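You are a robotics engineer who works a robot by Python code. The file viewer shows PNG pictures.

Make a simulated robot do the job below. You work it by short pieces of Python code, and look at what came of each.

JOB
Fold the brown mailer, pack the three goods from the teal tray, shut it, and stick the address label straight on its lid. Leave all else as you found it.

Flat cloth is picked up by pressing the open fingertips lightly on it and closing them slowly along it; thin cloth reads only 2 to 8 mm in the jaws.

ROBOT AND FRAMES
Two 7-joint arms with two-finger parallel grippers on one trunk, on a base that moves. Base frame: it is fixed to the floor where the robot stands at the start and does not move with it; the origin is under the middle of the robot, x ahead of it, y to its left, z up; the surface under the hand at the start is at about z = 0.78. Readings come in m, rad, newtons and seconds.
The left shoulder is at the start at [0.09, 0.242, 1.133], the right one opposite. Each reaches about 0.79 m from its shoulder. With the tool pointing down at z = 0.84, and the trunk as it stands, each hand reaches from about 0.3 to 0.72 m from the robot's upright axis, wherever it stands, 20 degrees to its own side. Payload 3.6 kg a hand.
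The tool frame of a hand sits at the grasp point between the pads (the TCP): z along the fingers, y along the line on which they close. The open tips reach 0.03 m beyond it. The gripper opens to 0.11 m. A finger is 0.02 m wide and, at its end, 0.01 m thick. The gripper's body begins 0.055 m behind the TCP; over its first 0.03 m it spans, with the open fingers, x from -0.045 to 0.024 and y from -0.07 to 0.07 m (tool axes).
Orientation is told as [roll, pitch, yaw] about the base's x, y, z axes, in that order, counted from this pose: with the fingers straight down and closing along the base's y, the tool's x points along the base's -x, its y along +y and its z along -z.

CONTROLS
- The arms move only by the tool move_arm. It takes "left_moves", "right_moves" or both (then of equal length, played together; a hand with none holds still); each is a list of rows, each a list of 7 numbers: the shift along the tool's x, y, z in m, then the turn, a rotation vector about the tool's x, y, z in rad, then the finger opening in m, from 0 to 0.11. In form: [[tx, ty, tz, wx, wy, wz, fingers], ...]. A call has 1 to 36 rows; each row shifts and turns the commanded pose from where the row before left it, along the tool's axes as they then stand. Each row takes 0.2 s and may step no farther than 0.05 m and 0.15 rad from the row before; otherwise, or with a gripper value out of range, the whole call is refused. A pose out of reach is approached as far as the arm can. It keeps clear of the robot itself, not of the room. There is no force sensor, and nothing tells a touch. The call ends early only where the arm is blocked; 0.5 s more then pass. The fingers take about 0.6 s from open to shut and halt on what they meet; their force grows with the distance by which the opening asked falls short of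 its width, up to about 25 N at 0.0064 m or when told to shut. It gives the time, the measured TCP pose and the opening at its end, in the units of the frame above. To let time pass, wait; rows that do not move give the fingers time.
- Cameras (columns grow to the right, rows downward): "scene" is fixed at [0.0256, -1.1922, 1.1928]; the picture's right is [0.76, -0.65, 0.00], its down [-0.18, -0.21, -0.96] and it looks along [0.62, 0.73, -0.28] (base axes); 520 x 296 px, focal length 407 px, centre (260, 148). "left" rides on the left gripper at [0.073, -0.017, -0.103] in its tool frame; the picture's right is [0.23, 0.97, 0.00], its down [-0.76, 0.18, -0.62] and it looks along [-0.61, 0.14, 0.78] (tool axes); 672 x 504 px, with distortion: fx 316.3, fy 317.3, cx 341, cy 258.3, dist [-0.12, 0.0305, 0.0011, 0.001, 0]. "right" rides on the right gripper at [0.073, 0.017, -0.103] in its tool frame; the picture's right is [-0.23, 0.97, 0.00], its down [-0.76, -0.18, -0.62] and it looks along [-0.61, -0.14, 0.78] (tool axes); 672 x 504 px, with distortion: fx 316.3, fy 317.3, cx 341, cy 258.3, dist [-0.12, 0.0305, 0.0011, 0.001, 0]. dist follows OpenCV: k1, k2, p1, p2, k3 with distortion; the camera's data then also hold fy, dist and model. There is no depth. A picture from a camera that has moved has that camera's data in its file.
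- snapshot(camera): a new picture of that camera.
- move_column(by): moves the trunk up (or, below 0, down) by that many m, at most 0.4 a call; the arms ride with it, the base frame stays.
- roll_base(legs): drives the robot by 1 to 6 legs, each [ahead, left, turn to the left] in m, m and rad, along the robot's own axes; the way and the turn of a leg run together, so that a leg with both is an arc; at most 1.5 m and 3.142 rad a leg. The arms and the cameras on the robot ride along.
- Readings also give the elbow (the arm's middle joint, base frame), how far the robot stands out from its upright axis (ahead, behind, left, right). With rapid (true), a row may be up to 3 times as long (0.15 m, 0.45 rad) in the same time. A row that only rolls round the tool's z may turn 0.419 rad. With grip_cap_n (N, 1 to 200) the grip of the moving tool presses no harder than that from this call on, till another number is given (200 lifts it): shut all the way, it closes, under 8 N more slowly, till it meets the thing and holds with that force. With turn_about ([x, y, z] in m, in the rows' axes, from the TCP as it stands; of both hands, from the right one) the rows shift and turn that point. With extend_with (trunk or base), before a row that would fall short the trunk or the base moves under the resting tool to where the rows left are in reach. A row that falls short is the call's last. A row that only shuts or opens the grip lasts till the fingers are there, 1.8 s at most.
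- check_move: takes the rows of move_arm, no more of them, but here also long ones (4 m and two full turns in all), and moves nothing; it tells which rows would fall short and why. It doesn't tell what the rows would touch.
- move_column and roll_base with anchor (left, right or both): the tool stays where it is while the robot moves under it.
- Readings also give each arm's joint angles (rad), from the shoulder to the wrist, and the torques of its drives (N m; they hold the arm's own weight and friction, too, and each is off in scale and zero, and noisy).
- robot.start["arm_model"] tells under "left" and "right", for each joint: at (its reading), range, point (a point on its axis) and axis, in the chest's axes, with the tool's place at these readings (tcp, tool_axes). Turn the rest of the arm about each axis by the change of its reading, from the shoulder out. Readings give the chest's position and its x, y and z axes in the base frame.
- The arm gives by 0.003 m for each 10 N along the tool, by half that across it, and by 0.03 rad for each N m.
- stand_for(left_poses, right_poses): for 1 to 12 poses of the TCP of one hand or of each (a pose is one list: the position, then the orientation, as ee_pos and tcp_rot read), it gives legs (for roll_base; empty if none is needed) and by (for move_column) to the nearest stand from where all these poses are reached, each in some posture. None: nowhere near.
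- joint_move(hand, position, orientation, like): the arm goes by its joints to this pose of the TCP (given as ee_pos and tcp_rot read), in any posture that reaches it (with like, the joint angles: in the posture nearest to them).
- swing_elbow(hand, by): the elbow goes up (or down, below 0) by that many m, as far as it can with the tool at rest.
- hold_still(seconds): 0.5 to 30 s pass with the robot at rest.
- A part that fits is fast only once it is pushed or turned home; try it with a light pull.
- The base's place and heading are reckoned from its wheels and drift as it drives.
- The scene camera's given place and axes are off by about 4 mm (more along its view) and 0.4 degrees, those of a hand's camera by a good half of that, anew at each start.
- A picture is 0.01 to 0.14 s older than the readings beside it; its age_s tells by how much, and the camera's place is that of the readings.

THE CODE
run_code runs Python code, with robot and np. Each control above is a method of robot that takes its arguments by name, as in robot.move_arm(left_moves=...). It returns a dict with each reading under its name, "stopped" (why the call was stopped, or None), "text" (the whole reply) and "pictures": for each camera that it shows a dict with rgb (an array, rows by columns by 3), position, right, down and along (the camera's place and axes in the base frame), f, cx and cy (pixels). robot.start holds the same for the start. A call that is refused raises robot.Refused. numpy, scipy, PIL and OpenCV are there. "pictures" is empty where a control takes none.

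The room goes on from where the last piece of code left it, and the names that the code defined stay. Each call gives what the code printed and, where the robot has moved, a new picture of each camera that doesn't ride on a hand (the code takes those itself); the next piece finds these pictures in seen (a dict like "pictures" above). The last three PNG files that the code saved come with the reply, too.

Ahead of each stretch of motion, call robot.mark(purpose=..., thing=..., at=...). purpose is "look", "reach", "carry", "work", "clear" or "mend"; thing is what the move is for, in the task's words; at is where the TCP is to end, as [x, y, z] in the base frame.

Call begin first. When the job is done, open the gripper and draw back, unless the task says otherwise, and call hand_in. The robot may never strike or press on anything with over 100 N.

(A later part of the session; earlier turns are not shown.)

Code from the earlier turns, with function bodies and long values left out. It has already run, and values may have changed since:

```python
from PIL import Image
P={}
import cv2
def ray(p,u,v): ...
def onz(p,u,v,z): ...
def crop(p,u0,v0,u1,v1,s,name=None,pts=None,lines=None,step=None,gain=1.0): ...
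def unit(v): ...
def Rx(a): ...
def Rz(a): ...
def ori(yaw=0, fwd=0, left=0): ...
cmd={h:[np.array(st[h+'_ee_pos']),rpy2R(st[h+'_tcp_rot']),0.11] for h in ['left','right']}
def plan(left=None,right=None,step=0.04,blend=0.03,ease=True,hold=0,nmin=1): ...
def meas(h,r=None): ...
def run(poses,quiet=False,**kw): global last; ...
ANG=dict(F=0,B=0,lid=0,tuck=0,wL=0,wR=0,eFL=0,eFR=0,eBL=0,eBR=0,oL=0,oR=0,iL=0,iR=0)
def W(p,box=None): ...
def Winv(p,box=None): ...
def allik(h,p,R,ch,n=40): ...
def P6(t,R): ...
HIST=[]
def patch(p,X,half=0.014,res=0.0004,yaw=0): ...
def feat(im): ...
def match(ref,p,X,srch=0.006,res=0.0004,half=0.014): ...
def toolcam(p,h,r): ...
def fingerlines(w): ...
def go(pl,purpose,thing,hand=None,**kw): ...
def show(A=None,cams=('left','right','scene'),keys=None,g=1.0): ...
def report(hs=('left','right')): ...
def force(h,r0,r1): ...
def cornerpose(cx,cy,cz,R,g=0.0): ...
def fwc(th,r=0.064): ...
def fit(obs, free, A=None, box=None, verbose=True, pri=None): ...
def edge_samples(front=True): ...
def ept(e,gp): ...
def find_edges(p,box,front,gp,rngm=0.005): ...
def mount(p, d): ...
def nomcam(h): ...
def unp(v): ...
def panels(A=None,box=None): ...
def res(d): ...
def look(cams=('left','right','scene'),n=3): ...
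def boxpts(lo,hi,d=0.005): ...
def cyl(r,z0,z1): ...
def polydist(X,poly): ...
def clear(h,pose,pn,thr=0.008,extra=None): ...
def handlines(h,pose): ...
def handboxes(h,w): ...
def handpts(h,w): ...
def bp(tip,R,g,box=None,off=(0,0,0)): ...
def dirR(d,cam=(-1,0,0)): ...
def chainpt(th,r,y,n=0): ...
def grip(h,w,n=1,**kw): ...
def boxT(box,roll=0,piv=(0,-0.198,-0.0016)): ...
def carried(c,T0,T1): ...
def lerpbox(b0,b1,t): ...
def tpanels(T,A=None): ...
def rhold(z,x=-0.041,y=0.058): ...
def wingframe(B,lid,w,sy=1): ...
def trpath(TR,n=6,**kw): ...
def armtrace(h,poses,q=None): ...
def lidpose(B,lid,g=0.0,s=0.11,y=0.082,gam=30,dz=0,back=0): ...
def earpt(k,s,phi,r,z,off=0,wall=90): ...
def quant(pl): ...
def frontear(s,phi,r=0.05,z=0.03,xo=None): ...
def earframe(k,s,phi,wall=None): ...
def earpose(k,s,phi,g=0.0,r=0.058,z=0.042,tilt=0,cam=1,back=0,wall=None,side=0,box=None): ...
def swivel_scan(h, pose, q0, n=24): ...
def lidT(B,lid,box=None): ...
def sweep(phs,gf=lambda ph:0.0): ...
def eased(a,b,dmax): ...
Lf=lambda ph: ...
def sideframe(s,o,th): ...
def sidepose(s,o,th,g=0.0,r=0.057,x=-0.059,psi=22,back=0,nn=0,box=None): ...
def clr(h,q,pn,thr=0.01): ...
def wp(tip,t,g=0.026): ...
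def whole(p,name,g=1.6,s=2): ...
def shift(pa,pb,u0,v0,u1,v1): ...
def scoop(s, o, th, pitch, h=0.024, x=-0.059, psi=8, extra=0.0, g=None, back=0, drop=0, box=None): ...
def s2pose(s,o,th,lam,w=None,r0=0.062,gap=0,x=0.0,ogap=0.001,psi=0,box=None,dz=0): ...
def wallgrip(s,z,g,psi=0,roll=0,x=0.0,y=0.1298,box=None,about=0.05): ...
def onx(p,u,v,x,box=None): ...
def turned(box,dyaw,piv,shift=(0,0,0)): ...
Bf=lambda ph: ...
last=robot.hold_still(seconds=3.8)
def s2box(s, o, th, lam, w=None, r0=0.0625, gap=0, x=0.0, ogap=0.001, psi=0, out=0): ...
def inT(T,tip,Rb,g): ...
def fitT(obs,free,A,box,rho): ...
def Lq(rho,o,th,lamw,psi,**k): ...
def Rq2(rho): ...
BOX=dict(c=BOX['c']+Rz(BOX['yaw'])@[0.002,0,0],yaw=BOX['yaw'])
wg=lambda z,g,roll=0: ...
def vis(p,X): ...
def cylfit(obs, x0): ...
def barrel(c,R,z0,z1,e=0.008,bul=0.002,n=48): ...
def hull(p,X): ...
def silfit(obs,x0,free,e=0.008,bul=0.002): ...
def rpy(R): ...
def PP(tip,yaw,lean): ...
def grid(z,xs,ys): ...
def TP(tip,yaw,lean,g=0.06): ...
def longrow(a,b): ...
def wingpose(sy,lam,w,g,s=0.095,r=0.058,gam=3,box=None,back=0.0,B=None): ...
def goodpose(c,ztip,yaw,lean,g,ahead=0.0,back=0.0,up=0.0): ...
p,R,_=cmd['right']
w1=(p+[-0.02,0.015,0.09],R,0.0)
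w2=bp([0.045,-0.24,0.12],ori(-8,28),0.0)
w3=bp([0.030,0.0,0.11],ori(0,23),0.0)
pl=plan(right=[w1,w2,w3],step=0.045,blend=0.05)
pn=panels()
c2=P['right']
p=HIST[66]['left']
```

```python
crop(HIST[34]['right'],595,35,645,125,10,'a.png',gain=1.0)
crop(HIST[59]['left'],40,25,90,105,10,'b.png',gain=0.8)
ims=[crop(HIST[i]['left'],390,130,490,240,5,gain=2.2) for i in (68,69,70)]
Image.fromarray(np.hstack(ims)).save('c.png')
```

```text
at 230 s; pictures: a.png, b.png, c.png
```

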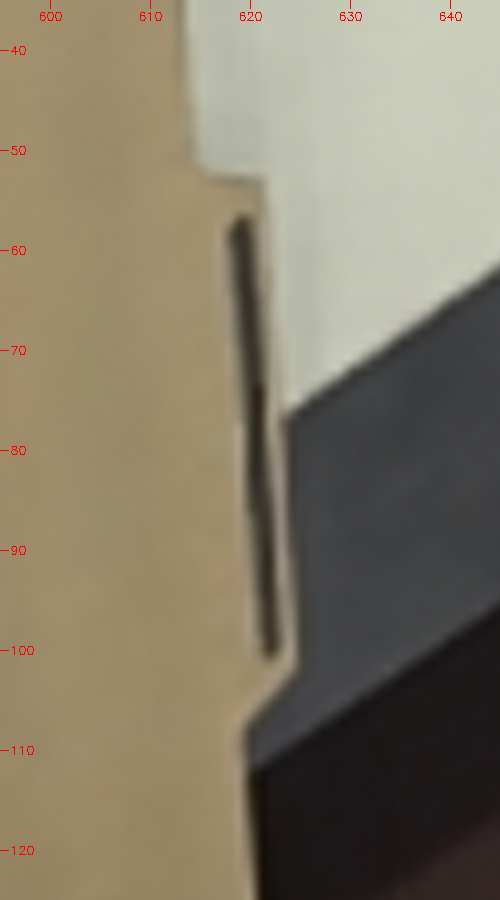

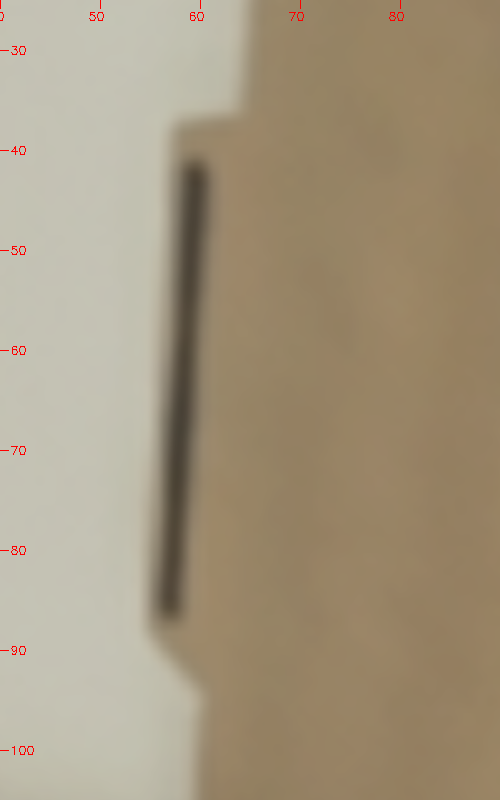

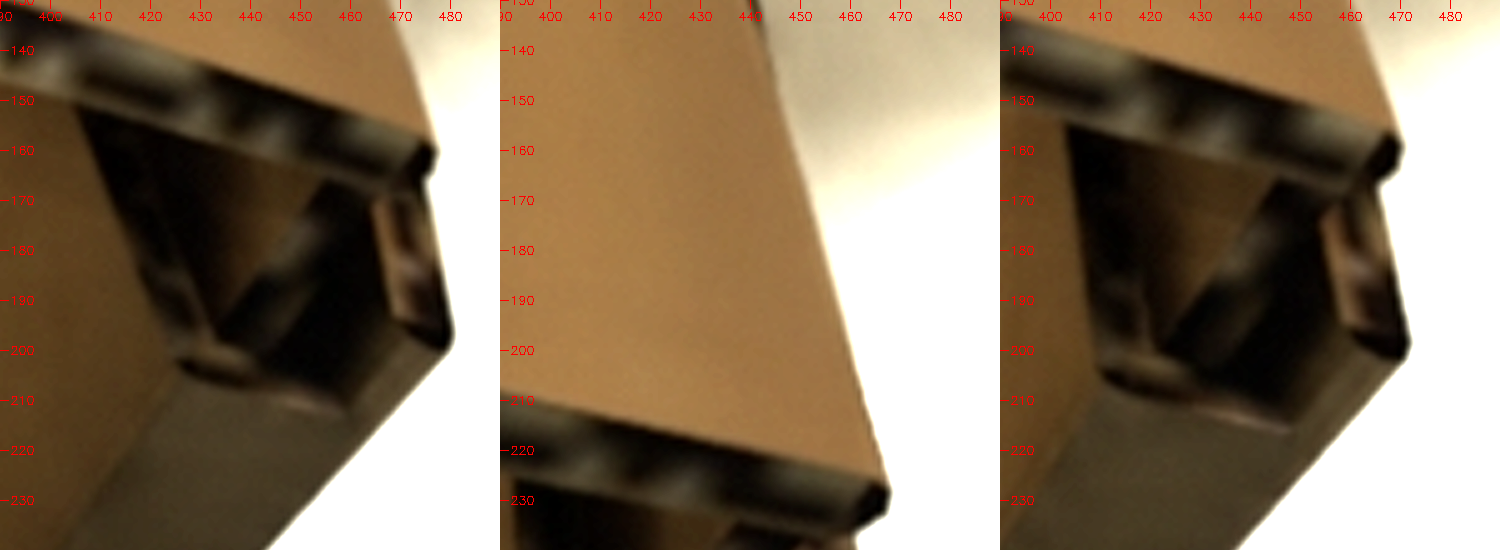

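```python
def perp(p,edge,pts,z):
    a,b=[onz(p,*e,z)[:2] for e in edge];t=unit(b-a)
    return [round(1000*float(abs(t[0]*(onz(p,*q,z)[1]-a[1])-t[1]*(onz(p,*q,z)[0]-a[0]))),2) for q in pts]
p=HIST[34]['right'];print('R tab',perp(p,[(613.3,35),(621,125)],[(621.3,53),(624.8,101),(619,58),(622,99)],0.785))
p=HIST[59]['left'];print('L tab',perp(p,[(65,25),(59.5,105)],[(57.3,37.5),(55,88),(59.5,42),(57,85)],0.785))
print('tab width',np.linalg.norm(onz(p,57.3,37.5,0.785)-onz(p,55,88,0.785)))
def ony(p,u,v,y,box=None):
    o=Winv(p['position'],box) if box else Winv(p['position']);d=Rz(-(box or BOX)['yaw'])@np.asarray(ray(p,u,v)).ravel();return o+d*(y-o[1])/d[1]
for uv in ((86.5,53.5),(85.3,55.3),(141,117.7),(139.3,119.2),(166.8,149),(166,150.5)): print(uv,ony(c2,*uv,-0.1315).round(4))
A_,BOXR=fit([(c2,(0.0737,-0.1275,0),177,166),(c2,(0.0737,0.1275,0),502.5,95.5),(c2,(0.0699,0.1275,0),500.5,92),(c2,('lid',0),171.5,255),(c2,('lid',3),538,187),(c2,('lid',0,1),173,332),(c2,('lid',2,3),566,280)],['x','y','yaw','B','lid'])
```

```text
R tab [3.01, 2.97, 1.78, 1.63]
L tab [3.01, 2.78, 1.96, 1.9]
tab width 0.024478853027560546
(86.5, 53.5) [-0.0293 -0.1315 -0.0033]
(85.3, 55.3) [-0.0294 -0.1315 -0.0013]
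(141, 117.7) [ 0.0182 -0.1315 -0.0024]
(139.3, 119.2) [ 0.0174 -0.1315  0.0003]
(166.8, 149) [ 0.048  -0.1315 -0.001 ]
(166, 150.5) [ 0.0476 -0.1315  0.001 ]
c [ 0.4873 -0.3912  0.784 ] yaw -14.01 {'B': np.float64(84.4), 'lid': np.float64(-8.9)} res [[2.3, -1.0], [-2.1, 0.2], [1.0, -0.9], [0.4, -1.1], [-1.0, -0.3], [-0.3, 0.0], [0.3, 0.0]]
at 230 s; pictures: none, as the robot has not moved
```

```python
ANG.update(B=85,lid=-9.5)
w1=bp([0.046,0.0,0.06],ori(0,23),0.0,box=BOXR)
w2=bp([0.0505,0.0,0.0085],ori(0,23),0.0,box=BOXR)
pl=plan(right=[w1,w2],step=0.022)
pn=panels(None,BOXR)
print(clr('right',(w2[0],w2[1],0.056),pn,0.015))
if go(pl,'carry','tin of wood polish'):
    p,R=meas('right')[:2];print('tip',Winv(p+0.03*R[:,2],BOXR).round(4))
    look(('right',),1);crop(P['right'],170,80,500,330,3,'a.png',gain=1.8)
```

```text
{'fP-base': 5, 'fP-tabletop': 7, 'fM-base': 5, 'fM-tabletop': 7, 'cam-F': 7}
6 rows: every row is in reach
t 231.4
right tip(box) [ 0.0446 -0.0024  0.0093] err mm [0.2 1.4 0.8] rot [ 0.1 -0.1 -0.1] w 0.0447 q [ 1.72  0.13 -1.95  1.55  1.48 -1.39  2.03] tau [16.1  0.9  6.3  0.3 -0.4 -0.1  0.1] elb [ 0.33 -0.62  1.11]
tip [0.0504 0.0014 0.0093]
at 231 s; pictures: scene, a.png
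```

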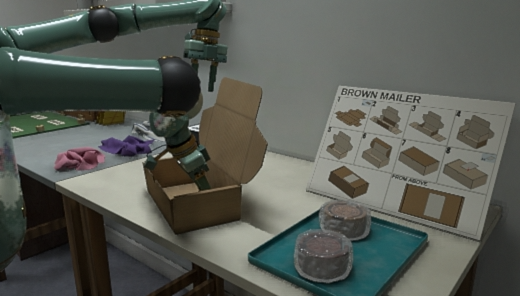

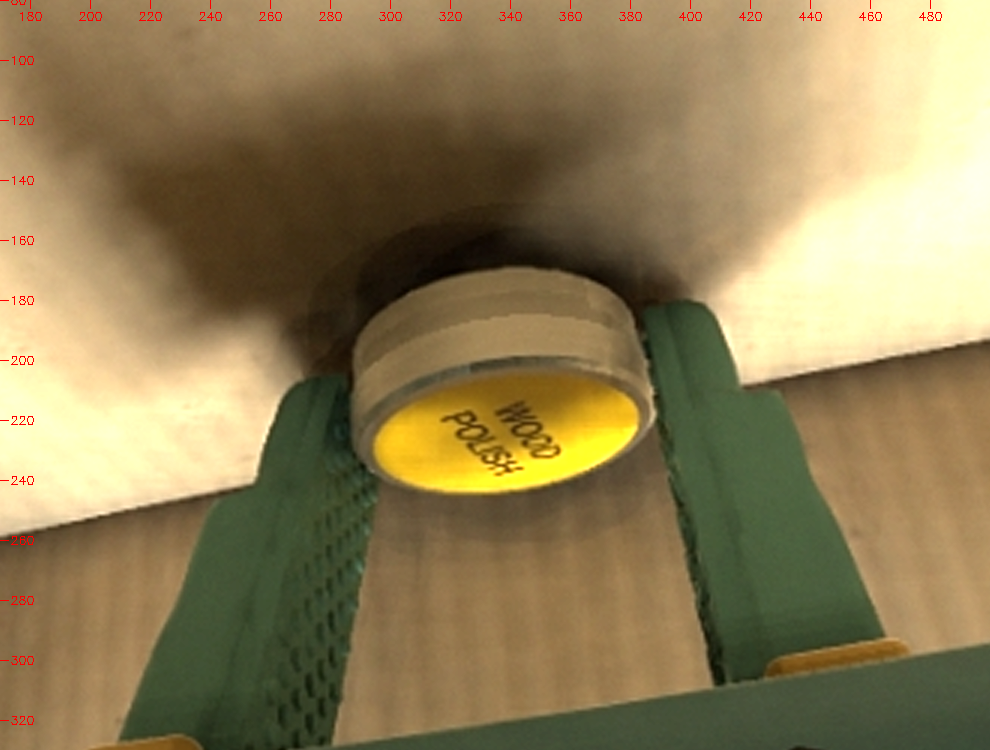

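```python
w0=bp([0.0505,-0.0005,0.0065],ori(0,23),0.0,box=BOXR)
robot.mark(purpose='clear',thing='tin of wood polish',at=[float(x) for x in w0[0]])
run({'right':[w0,(w0[0],w0[1],0.058),(w0[0],w0[1],0.058)]},quiet=True)
Rp=Rx(-3)@Rz(-35)@ori(0,15)
w1=bp([0.035,-0.005,0.06],ori(-3,22),0.058,box=BOXR)
w2=bp([0.012,-0.06,0.108],Rz(-18)@ori(0,18),0.015,box=BOXR)
w3=bp([0.004,-0.1335,0.108],Rp,0.0,box=BOXR)
w4=bp([0.004,-0.1335,0.089],Rp,0.0,box=BOXR)
pl=plan(right=[w1,w2,w3,w4],step=0.035,blend=0.02)
pn=panels(None,BOXR)
for i,q in enumerate(pl['right']):
    c=clr('right',q,pn,0.015)
    if c: print(i,c)
armtrace('right',pl['right'][::3]+pl['right'][-1:])
if go(pl,'reach','top of the right side wall'):
    p,R=meas('right')[:2];print('tip',Winv(p+0.03*R[:,2],BOXR).round(4))
    look(('right',),4);c3=P['right'];crop(c3,100,0,600,330,2.6,'a.png',gain=1.6,lines=[W([[-0.07,y,z],[0.07,y,z]],BOXR) for y,z in ((-0.1275,0.081),(-0.1365,0.081))])
```

```text
8 {'fP-oR': 8, 'fP-iR': 6, 'fM-oR': 6, 'fM-iR': 6}
[ 1.75  0.15 -1.95  1.59  1.52 -1.41  2.06] 0.0 elb [ 0.33 -0.63  1.12] wr [ 0.45 -0.38  1.01]
[ 1.93  0.27 -1.91  1.79  1.79 -1.57  2.31] 0.0002 elb [ 0.32 -0.66  1.17] wr [ 0.43 -0.41  1.09]
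[ 2.03  0.4  -1.97  1.88  1.95 -1.65  2.54] 0.0001 elb [ 0.3 -0.7  1.2] wr [ 0.42 -0.46  1.1 ]
[ 2.    0.42 -2.01  1.88  1.92 -1.63  2.59] 0.0 elb [ 0.29 -0.7   1.19] wr [ 0.42 -0.47  1.08]
9 rows: every row is in reach
t 234.6
right tip(box) [-0.0066 -0.1331  0.0888] err mm [-1.1  3.4 -0.2] rot [ 0.2 -0.  -0.1] w 0.0219 q [ 2.04  0.4  -2.05  1.88  1.92 -1.58  2.58] tau [15.5  0.4  6.  -1.2 -0.2 -0.3  0.1] elb [ 0.29 -0.7   1.2 ]
tip [ 0.0021 -0.1304  0.0888]
at 235 s; pictures: scene, a.png
```

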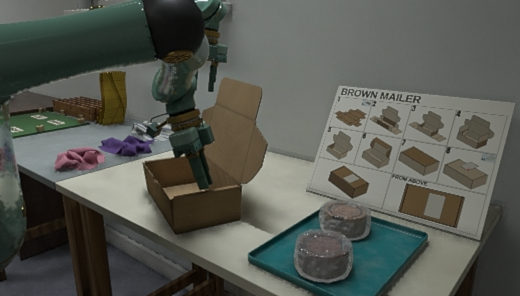

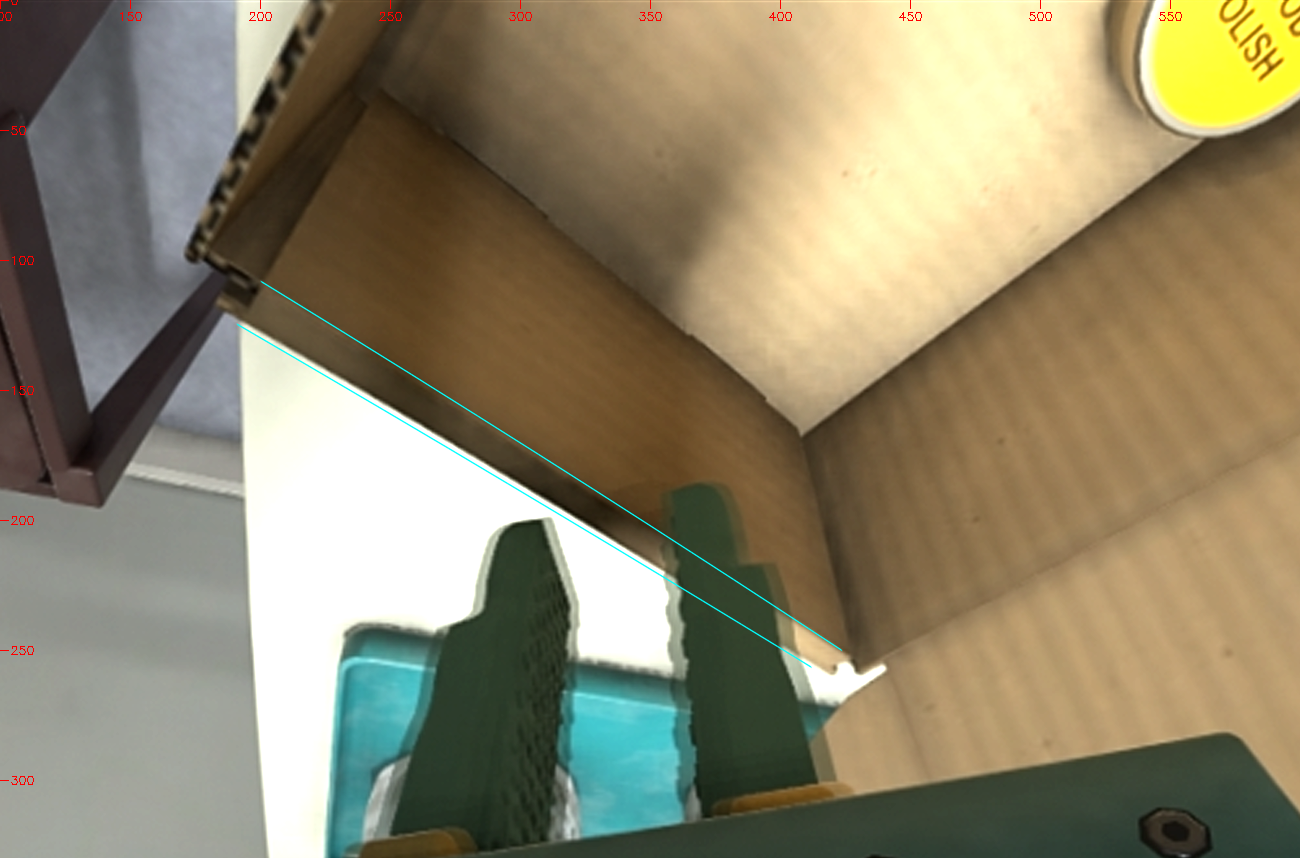

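```python
look(('right',),4);c3=P['right']
print(robot.snapshot(camera='right').get('right_gripper_width'))
qs=[bp([0.004,-0.136,z],Rp,0.0,box=BOXR) for z in (0.089,0.087)]+[bp([0.004+0.0001*k,-0.136,0.087-0.0032*k],Rp,0.0,box=BOXR) for k in (1,2,3,4)]
qs+=[qs[-1]]*2
r0_=last
robot.mark(purpose='work',thing='right side wall: press its tabs home',at=[float(x) for x in qs[-1][0]])
run({'right':qs},grip_cap_n=200)
p,R=meas('right')[:2];print('tip',Winv(p+0.03*R[:,2],BOXR).round(4));print(force('right',r0_,last))
look(('right',),4);c4=P['right']
ims=[crop(c,160,10,440,270,3,gain=2.0) for c in (c3,c4)]
Image.fromarray(np.hstack(ims)).save('a.png')
```

```text
None
t 237.1
right tip(box) [-0.0055 -0.1358  0.0815] err mm [-0.6  3.2  7.3] rot [-0.1 -0.4 -0.1] w 0.0 q [ 2.02  0.4  -2.06  1.88  1.9  -1.57  2.58] tau [ 7.3 -0.3  1.   0.3  0.7  0.8  0.1] elb [ 0.3  -0.7   1.19]
tip [ 0.0033 -0.1331  0.0815]
[-0.72524719 -0.51553239 20.13201962]
at 237 s; pictures: scene, a.png
```

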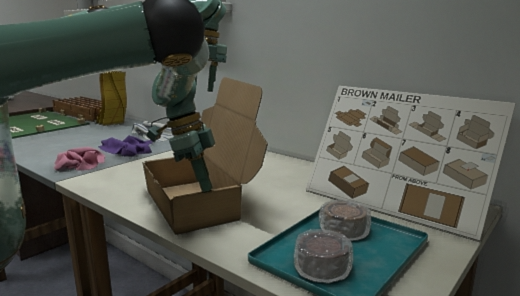

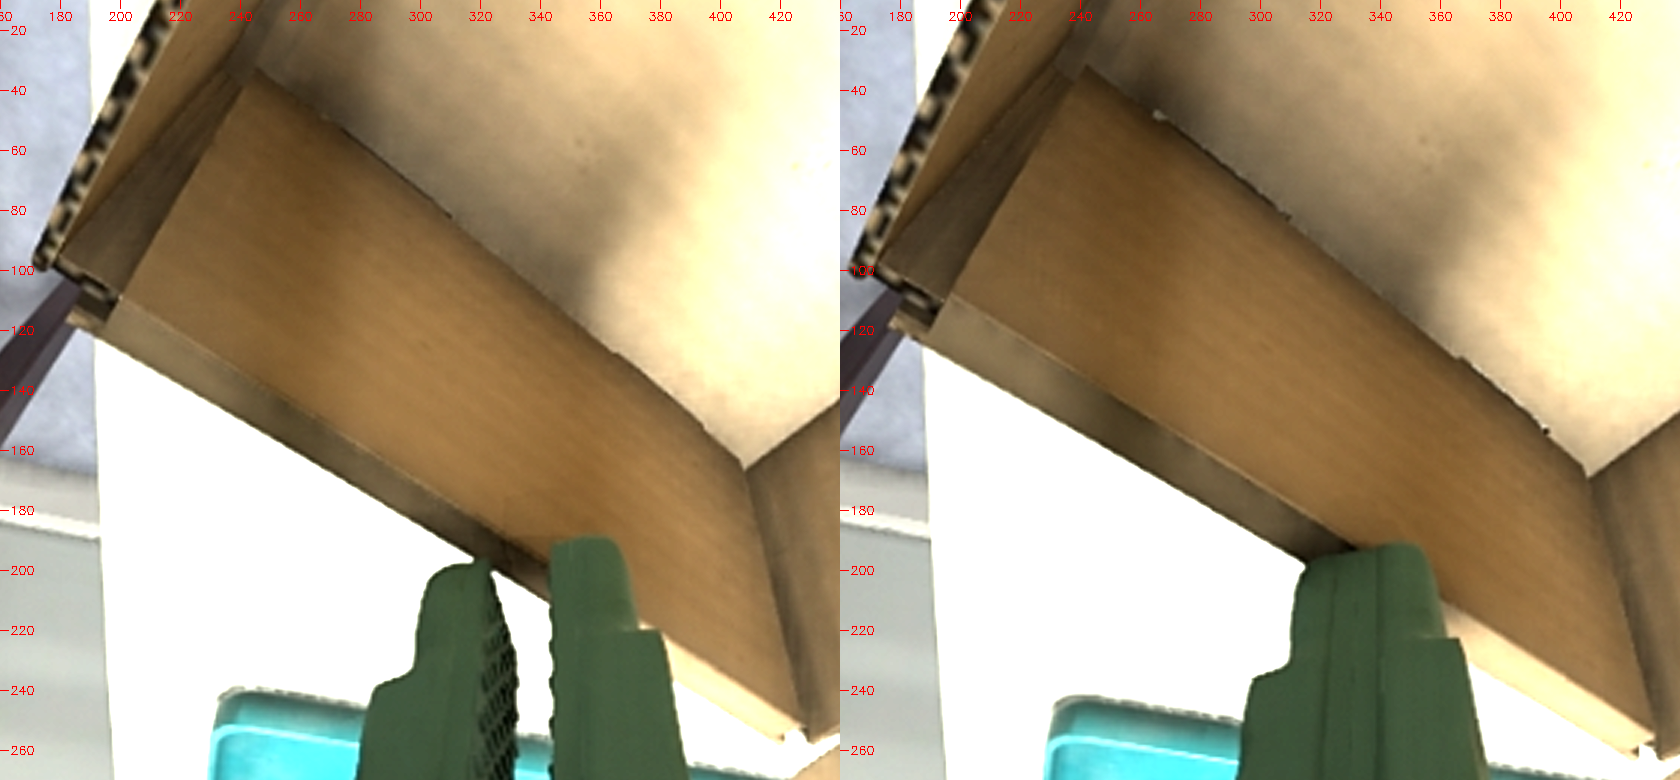

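```python
ims=[crop(c,235,20,335,100,8,gain=2.2) for c in (c3,c4)]
ims2=[crop(c,345,105,445,185,8,gain=1.8) for c in (c3,c4)]
Image.fromarray(np.vstack([np.hstack(ims),np.hstack(ims2)])).save('a.png')
ims=[crop(c,160,85,220,135,12,gain=2.2) for c in (c3,c4)]
Image.fromarray(np.hstack(ims)).save('b.png')
print(Winv(c3['position'],BOXR),Winv(c4['position'],BOXR))
```

```text
[-0.07397667 -0.04891558  0.19219027] [-0.07244396 -0.0521393   0.18469471]
at 237 s; pictures: a.png, b.png
```

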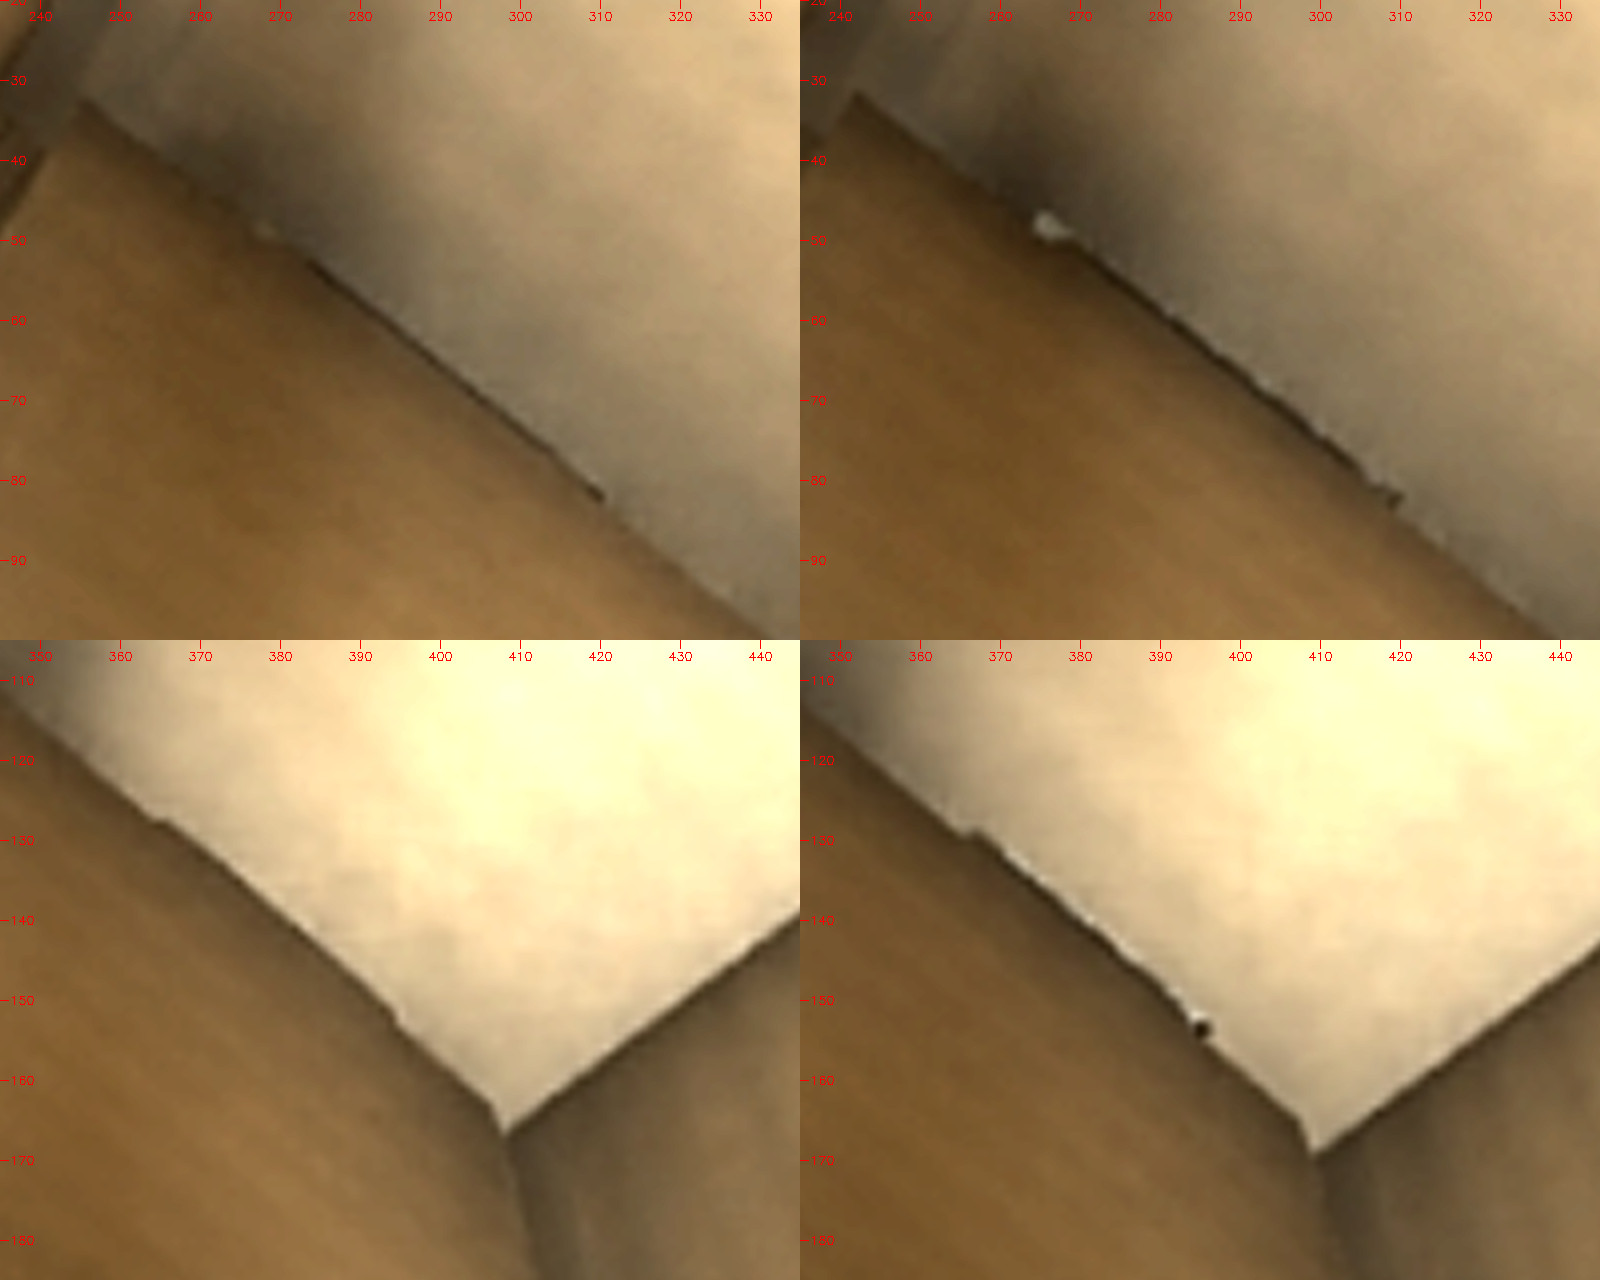

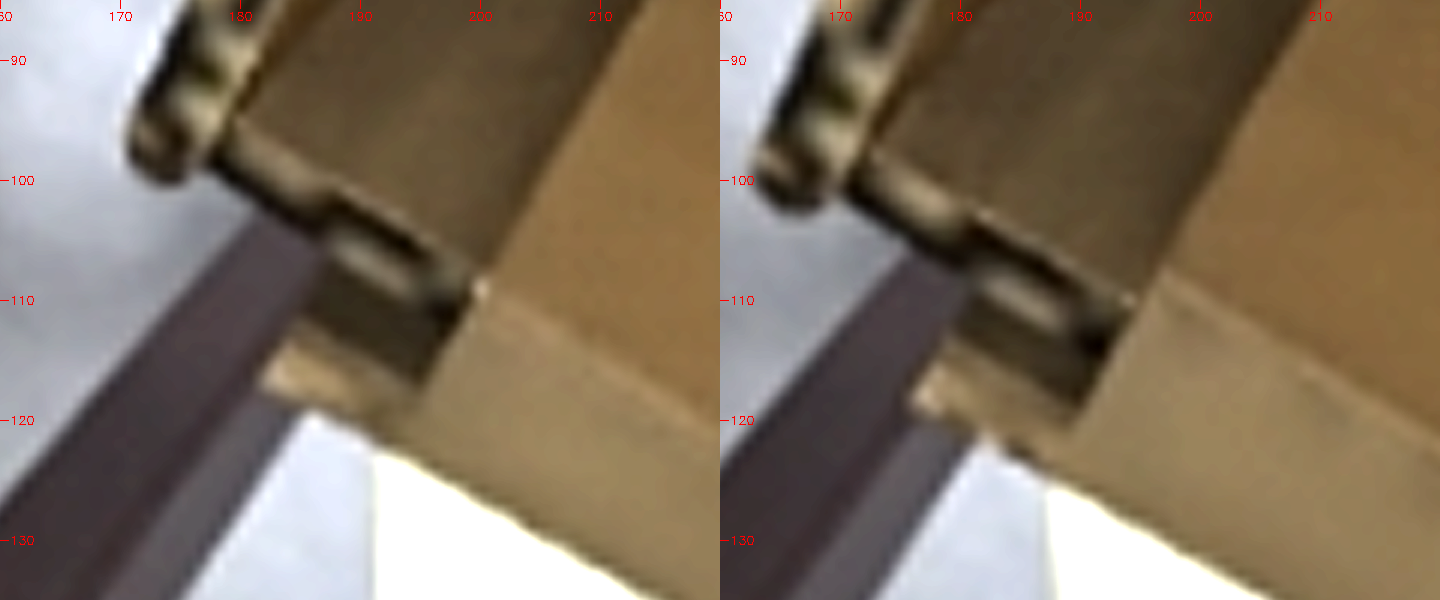

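```python
PB=np.array([0.6635,-0.726]);PA=np.array([0.5208,-0.789])
q=np.array([1.73,0.6,-1.86,0.9,1.62,-1.13,1.26])
for yaw,lean in ((-24,20),(-24,22),(-24,24)):
    print(yaw,lean,end=' ');armtrace('right',[goodpose(PB,0.808,yaw,lean,0.11,ahead=0.005)],q)
w1=bp([0.002,-0.14,0.108],Rp,0.0,box=BOXR)
w2=bp([0.03,-0.235,0.112],Rz(-28)@ori(0,18),0.06,box=BOXR)
w2b=goodpose(PB+[-0.06,0.02],0.882,-27,22,0.11)
w3=goodpose(PB,0.850,-24,23,0.11,ahead=-0.004)
pl=plan(right=[w1,w2,w2b,w3],step=0.04,blend=0.03)
pn=panels(None,BOXR)
for i,q_ in enumerate(pl['right']):
    c=clr('right',q_,pn,0.03)
    if c: print(i,c)
armtrace('right',pl['right'][::3]+pl['right'][-1:])
```

```text
-24 20 [ 1.58  0.16 -1.69  0.23  1.9  -1.2   0.64] 0.0002 elb [ 0.32 -0.63  1.07] wr [ 0.6  -0.7   1.01]
-24 22 [ 1.6   0.28 -1.74  0.48  1.83 -1.15  0.79] 0.0001 elb [ 0.31 -0.66  1.08] wr [ 0.59 -0.69  1.01]
-24 24 [ 1.61  0.34 -1.77  0.6   1.76 -1.1   0.87] 0.0001 elb [ 0.31 -0.68  1.08] wr [ 0.59 -0.69  1.01]
0 {'fP-eFR': 21, 'fP-eBR': 21, 'fP-oR': 10, 'fP-iR': 9, 'fM-eFR': 20, 'fM-eBR': 24, 'fM-oR': 9, 'fM-iR': 10}
1 {'fP-oR': 25, 'fP-iR': 28}
4 {'fP-wR': 13, 'body-wR': 16}
5 {'fP-wR': 0, 'body-wR': 2}
6 {'fP-wR': 9, 'body-wR': 0}
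7 {'body-wR': 18}
8 {'cam-wR': 24}
9 {'cam-wR': 23}
10 {'cam-wR': 24}
[ 2.04  0.43 -2.05  1.89  1.92 -1.58  2.55] 0.0 elb [ 0.29 -0.7   1.2 ] wr [ 0.42 -0.47  1.09]
[ 2.05  0.74 -2.03  1.94  1.81 -1.55  2.21] 0.0 elb [ 0.23 -0.78  1.19] wr [ 0.41 -0.57  1.1 ]
[ 1.91  0.7  -1.92  1.53  1.74 -1.4   1.65] 0.0001 elb [ 0.24 -0.77  1.16] wr [ 0.49 -0.64  1.09]
[ 1.73  0.48 -1.81  0.92  1.77 -1.23  1.08] 0.0 elb [ 0.29 -0.72  1.12] wr [ 0.57 -0.68  1.06]
[ 1.7   0.42 -1.78  0.78  1.79 -1.21  0.98] 0.0001 elb [ 0.3  -0.7   1.11] wr [ 0.58 -0.69  1.05]
at 237 s; pictures: none, as the robot has not moved
```

```python
w1=bp([0.002,-0.14,0.108],Rp,0.0,box=BOXR)
w2=bp([0.02,-0.265,0.108],Rz(-20)@ori(0,18),0.06,box=BOXR)
w2b=bp([0.13,-0.305,0.098],Rz(-8)@ori(0,22),0.11,box=BOXR)
w3=goodpose(PB,0.852,-20,24,0.11,ahead=-0.004)
pl=plan(right=[w1,w2,w2b,w3],step=0.04,blend=0.04)
bad=False
for i,q_ in enumerate(pl['right']):
    c=clr('right',q_,pn,0.03)
    if c: print(i,c)
    if i>1 and c and min(c.values())<12: bad=True
if not bad and go(pl,'reach','far wrapped pot in the teal tray'):
    look(('right','scene'));c5=P['right']
    X=barrel(PB,0.052,0.7845,0.836);im=crop(c5,0,0,672,400,2,gain=1.3)
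    cv2.polylines(im,[np.round(hull(c5,X)*2).astype(np.int32)],True,(0,255,255),1,cv2.LINE_AA);Image.fromarray(im).save('a.png')
    crop(P['scene'],240,100,460,296,5,'b.png',gain=1.2)
```

```text
0 {'fP-eFR': 21, 'fP-eBR': 21, 'fP-oR': 10, 'fP-iR': 9, 'fM-eFR': 20, 'fM-eBR': 24, 'fM-oR': 9, 'fM-iR': 10}
1 {'fP-oR': 24, 'fP-iR': 28}
7 {'fP-wR': 27}
12 rows: every row is in reach
t 240.0
right tip(box) [ 0.2348 -0.2877  0.0648] err mm [-0.7  2.4 -3.2] rot [ 0.1 -0.2 -0.3] w 0.1101 q [ 1.7   0.46 -1.77  0.86  1.75 -1.18  0.95] tau [19.8  1.4  4.7 -0.3 -0.3  0.2  0.1] elb [ 0.29 -0.71  1.11]
at 240 s; pictures: scene, a.png, b.png
```

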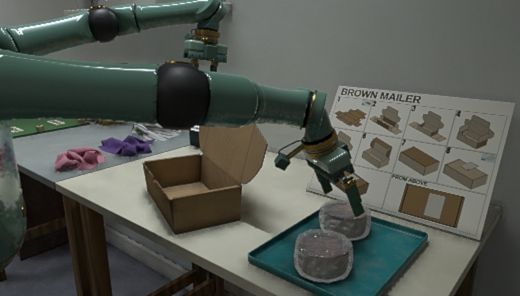

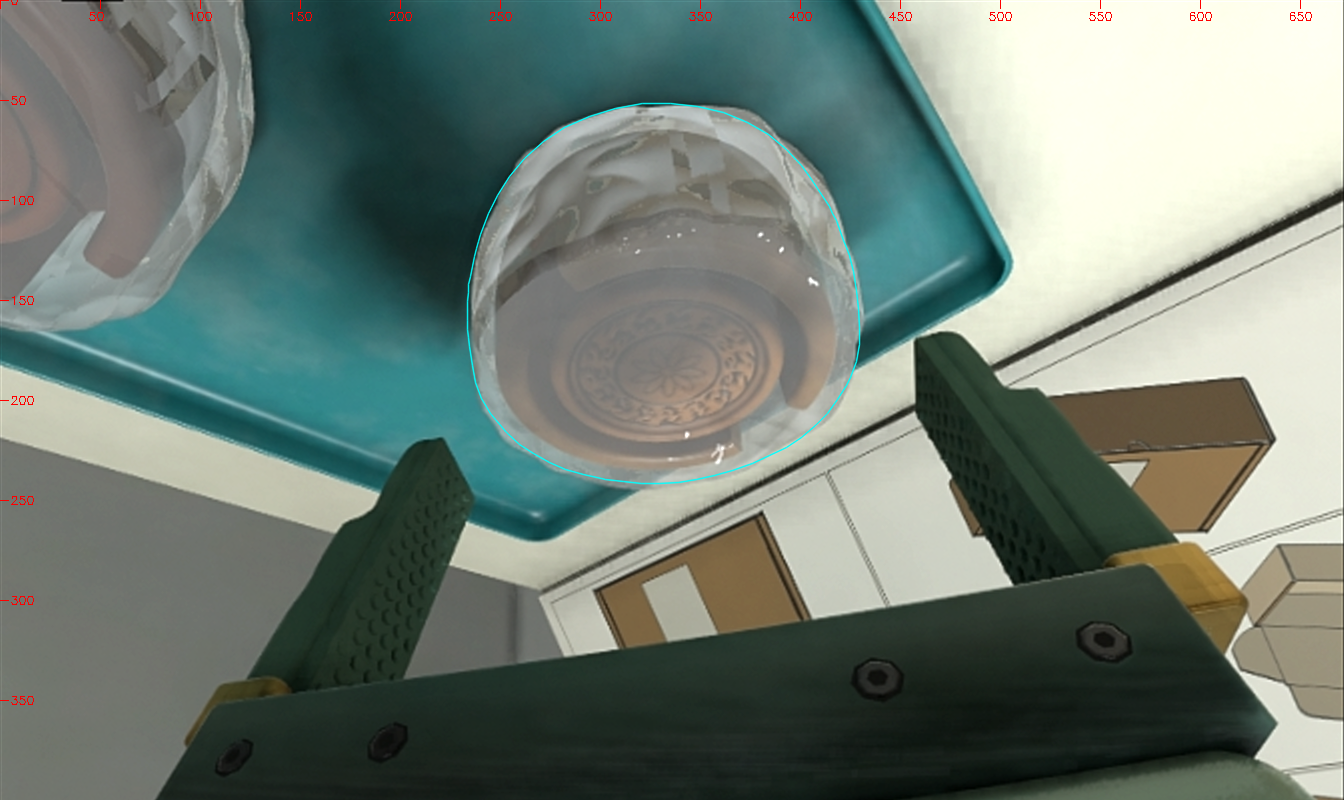

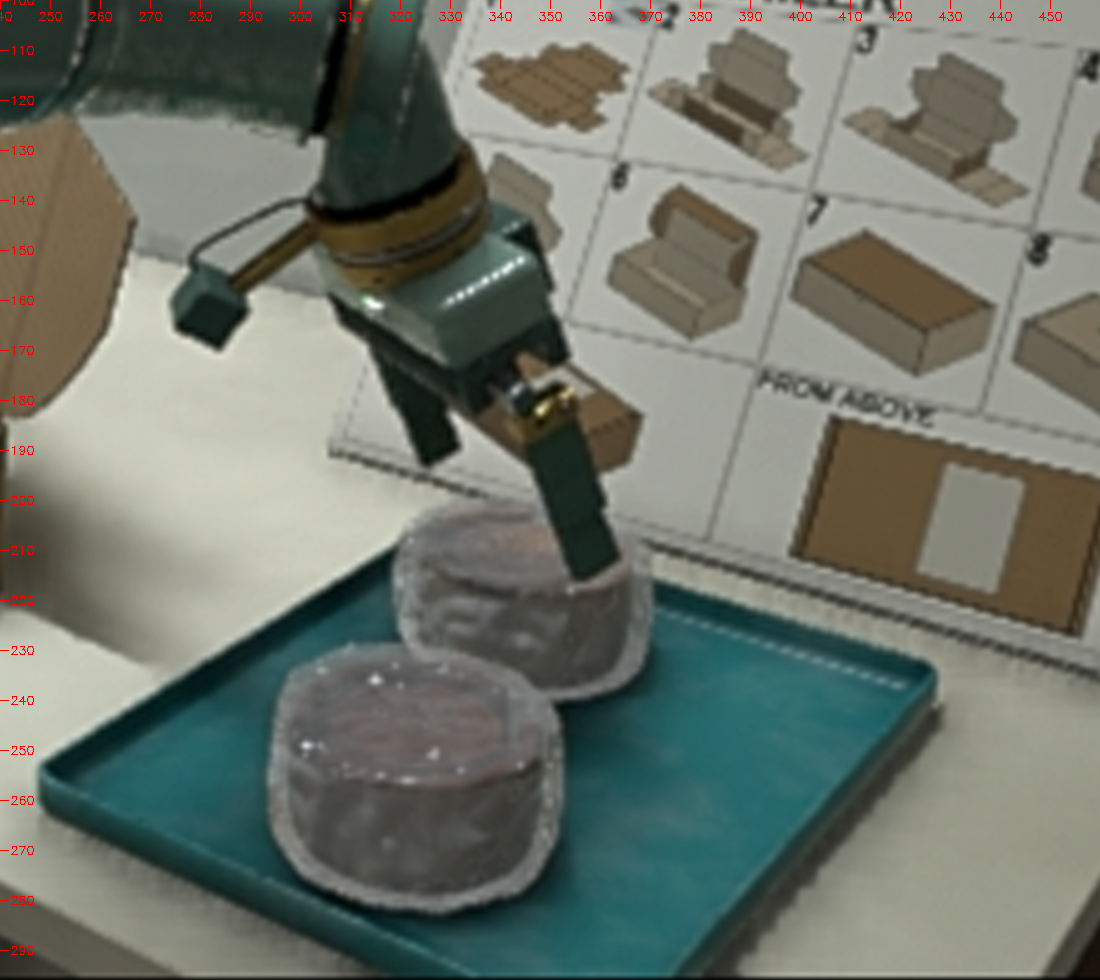

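```python
PB=np.array([0.6637,-0.7258])
w1=goodpose(PB,0.832,-20,24,0.11,ahead=0.001)
w2=goodpose(PB,0.8085,-20,24,0.11,ahead=0.005)
r0_=last
pl=plan(right=[w1,w2],step=0.014)
if go(pl,'reach','far wrapped pot'):
    print(force('right',r0_,last))
    look(('right','scene'));c6=P['right']
    X=barrel(PB,0.052,0.7845,0.836);im=crop(c6,0,0,672,400,2,gain=1.3)
    cv2.polylines(im,[np.round(hull(c6,X)*2).astype(np.int32)],True,(0,255,255),1,cv2.LINE_AA);Image.fromarray(im).save('a.png')
    p,R=meas('right')[:2];print('tip',(p+0.03*R[:,2]).round(4))
```

```text
5 rows: every row is in reach
t 241.2
right tip(box) [ 0.244  -0.2896  0.0238] err mm [-0.8  1.3 -0.7] rot [ 0.2 -0.2 -0.2] w 0.1101 q [ 1.61  0.38 -1.74  0.67  1.74 -1.1   0.83] tau [20.   1.9  3.6  0.  -0.2  0.3  0.2] elb [ 0.3  -0.69  1.08]
[-0.64948339  0.202349    1.46972356]
tip [ 0.6676 -0.7261  0.8078]
at 241 s; pictures: scene, a.png
```

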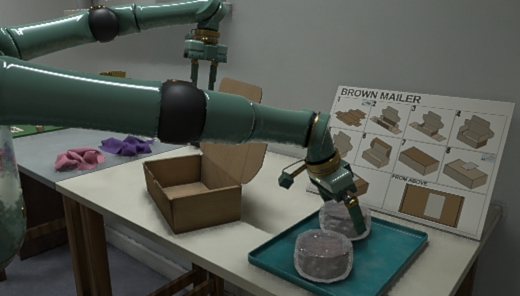

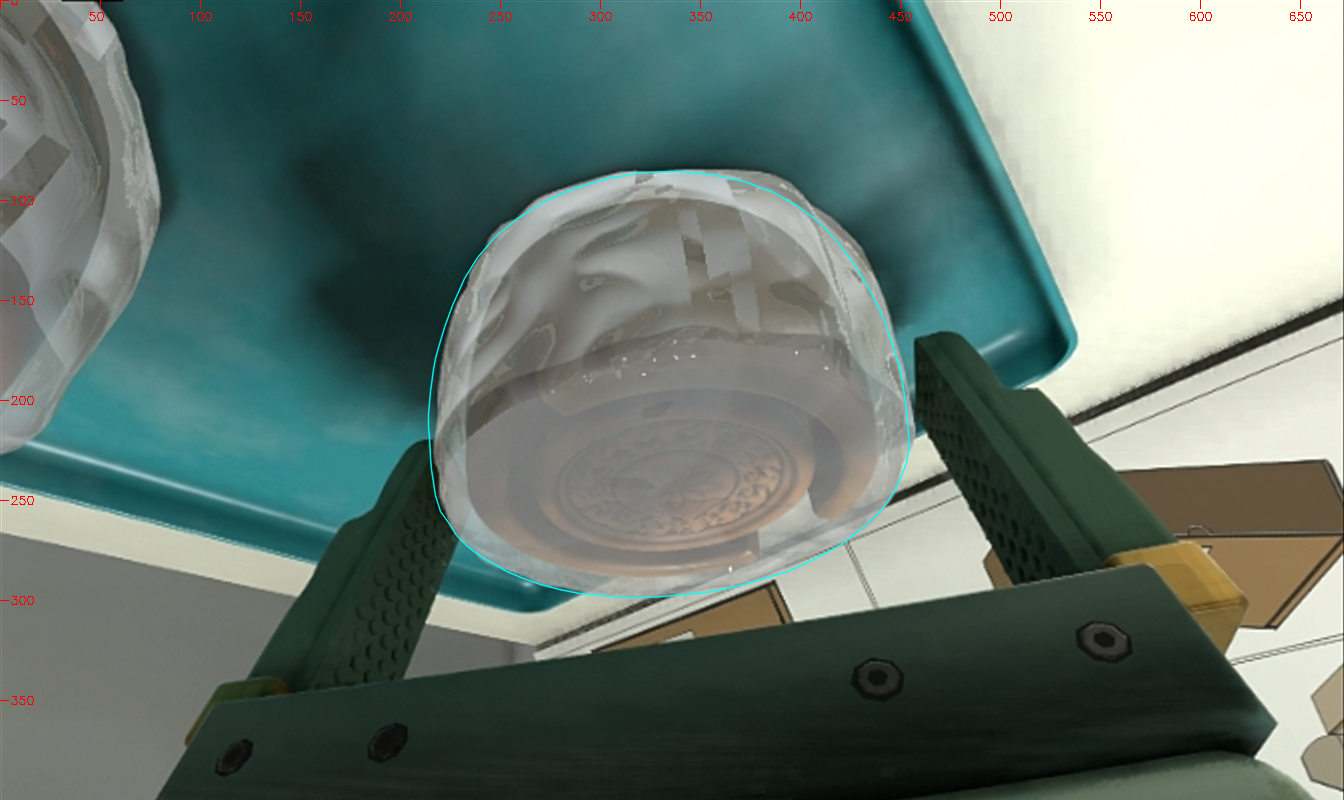

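```python
p,R,_=cmd['right'];r0_=last
robot.mark(purpose='reach',thing='far wrapped pot',at=[float(x) for x in p])
run({'right':[(p,R,0.0)]*3},grip_cap_n=15)
print('w',last['right_gripper_width'])
def potpose(c,z,phi,lean,g,ahead=0.004,box=None):
    Rb=Rz(phi)@ori(0,lean);f=Rz(phi)@np.array([1.,0,0])
    return bp(np.array([c[0],c[1],z])+ahead*f,Rb,g,box=box or BOXR)
print(Winv([PB[0],PB[1],0.784],BOXR))
ws=[potpose((0.243,-0.285),0.07,-6,24,0),potpose((0.11,-0.315),0.112,-3,24,0),potpose((-0.005,-0.25),0.126,5,24,0),potpose((-0.008,-0.06),0.126,20,24,0),potpose((-0.004,0.056),0.122,30,24,0)]
pl=plan(right=ws,step=0.042,blend=0.05)
def potclr(q,pn,R_=0.054):
    Rw=q[1];f=unit(np.r_[-Rw[:2,0],0]);c=q[0]+0.03*Rw[:,2]-0.004*f;zb=c[2]-0.024
    out={}
    for k,v in pn.items():
        pts=np.concatenate([np.linspace(v[i],v[(i+1)%len(v)],25) for i in range(len(v))])
        dr=np.linalg.norm(pts[:,:2]-c[:2],axis=1)-R_;dz=np.maximum(zb-pts[:,2],pts[:,2]-zb-0.053)
        d=np.where((dr>0)&(dz>0),np.hypot(dr,dz),np.maximum(dr,dz)).min()
        if d<0.02: out[k]=int(1000*d)
    return out
for i,q_ in enumerate(pl['right']):
    c=clr('right',(q_[0],q_[1],0.104),pn,0.02);c2_=potclr(q_,pn)
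    if c or c2_: print(i,c,c2_)
armtrace('right',pl['right'][::3]+pl['right'][-1:]+[potpose((-0.002,0.061),0.024,30,24,0)])
look(('right',),1);crop(P['right'],0,0,672,400,2,'a.png',gain=1.3)
```

```text
t 242.6
right tip(box) [ 0.2438 -0.2889  0.0229] err mm [-0.8  2.1 -1.6] rot [ 0.1 -0.2 -0.3] w 0.0996 q [ 1.61  0.38 -1.74  0.68  1.74 -1.1   0.83] tau [19.8  1.2  4.  -0.3 -0.2  0.2  0.1] elb [ 0.3  -0.69  1.08]
w 0.0996
[ 0.25221617 -0.28190442  0.        ]
[ 1.65  0.43 -1.74  0.77  1.74 -1.15  0.88] 0.0 elb [ 0.3  -0.7   1.09] wr [ 0.58 -0.7   1.03]
[ 1.84  0.84 -1.83  1.54  1.65 -1.27  1.24] 0.0 elb [ 0.21 -0.8   1.14] wr [ 0.48 -0.7   1.08]
[ 1.95  1.05 -1.88  2.07  1.6  -1.4   1.51] 0.0 elb [ 0.15 -0.83  1.16] wr [ 0.37 -0.65  1.11]
[ 1.96  0.82 -1.87  2.2   1.6  -1.46  1.73] 0.0 elb [ 0.21 -0.79  1.17] wr [ 0.36 -0.55  1.11]
[ 1.93  0.43 -1.82  2.02  1.63 -1.45  1.74] 0.0 elb [ 0.3  -0.71  1.17] wr [ 0.39 -0.44  1.11]
[ 1.88  0.17 -1.77  1.78  1.65 -1.42  1.62] 0.0 elb [ 0.33 -0.63  1.16] wr [ 0.41 -0.36  1.11]
[ 1.88  0.17 -1.77  1.78  1.65 -1.42  1.62] 0.0 elb [ 0.33 -0.63  1.16] wr [ 0.41 -0.36  1.11]
[ 1.68  0.13 -1.86  1.68  1.4  -1.31  1.61] 0.0 elb [ 0.33 -0.62  1.1 ] wr [ 0.42 -0.36  1.01]
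at 243 s; pictures: scene, a.png
```

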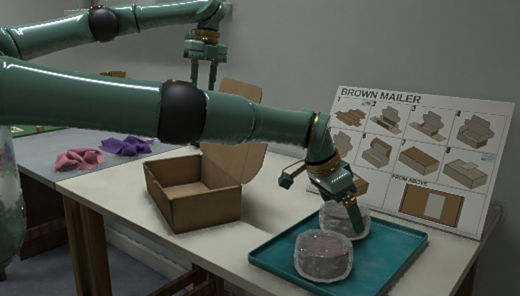

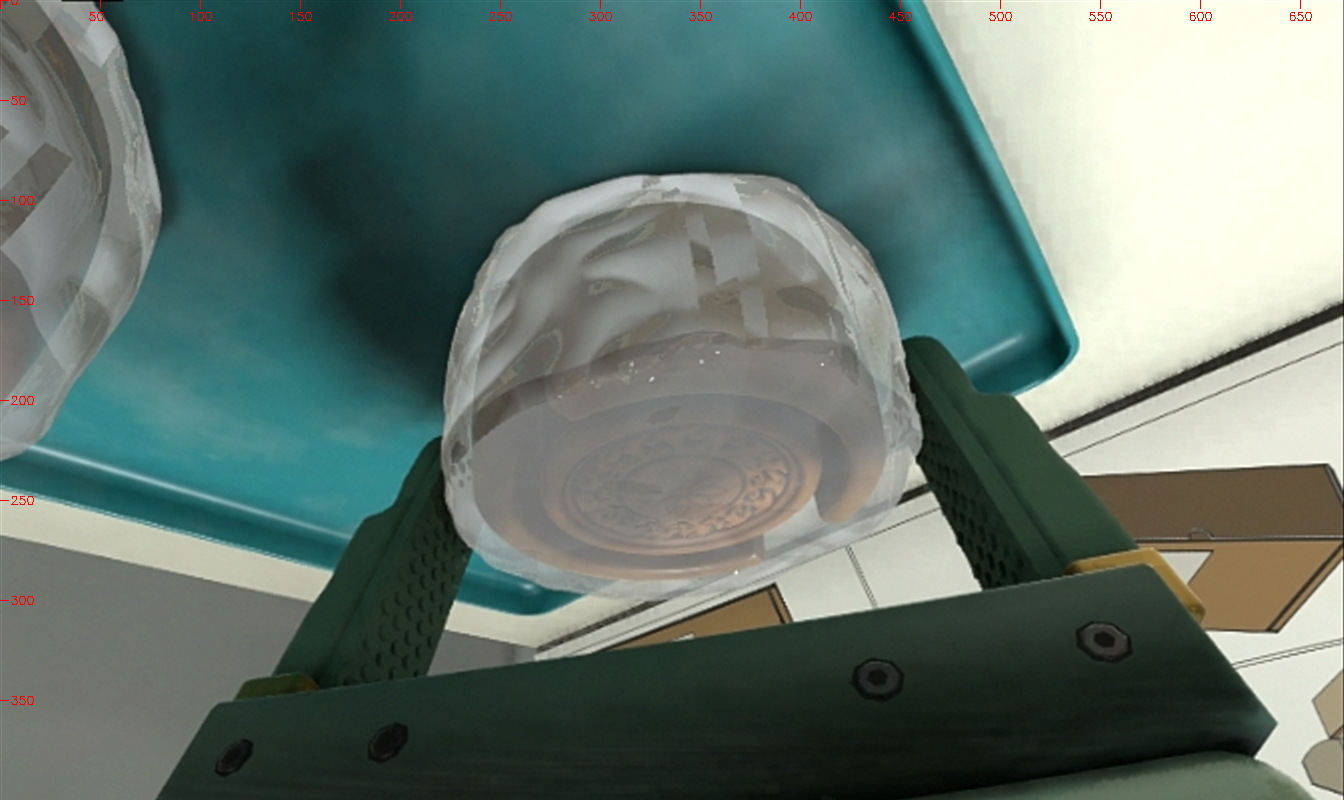

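```python
if go(pl,'carry','far wrapped pot'):
    look(('right','scene','left'));c7=P['right']
    crop(c7,0,0,672,400,2,'a.png',gain=1.5,lines=list(np.vstack([v,v[:1]]) for k,v in panels(None,BOXR).items() if k in ('base','F','B','lid')))
    crop(P['left'],100,50,450,350,3.5,'b.png',gain=1.3)
```

```text
16 rows: every row is in reach
t 246.4
right tip(box) [-0.0053  0.0571  0.1222] err mm [0.2 1.7 0.2] rot [ 0.3 -0.  -0.2] w 0.0996 q [ 1.9   0.16 -1.79  1.78  1.65 -1.39  1.62] tau [15.2  1.9  7.5 -0.3 -0.5  0.   0.1] elb [ 0.33 -0.63  1.17]
at 246 s; pictures: scene, a.png, b.png
```

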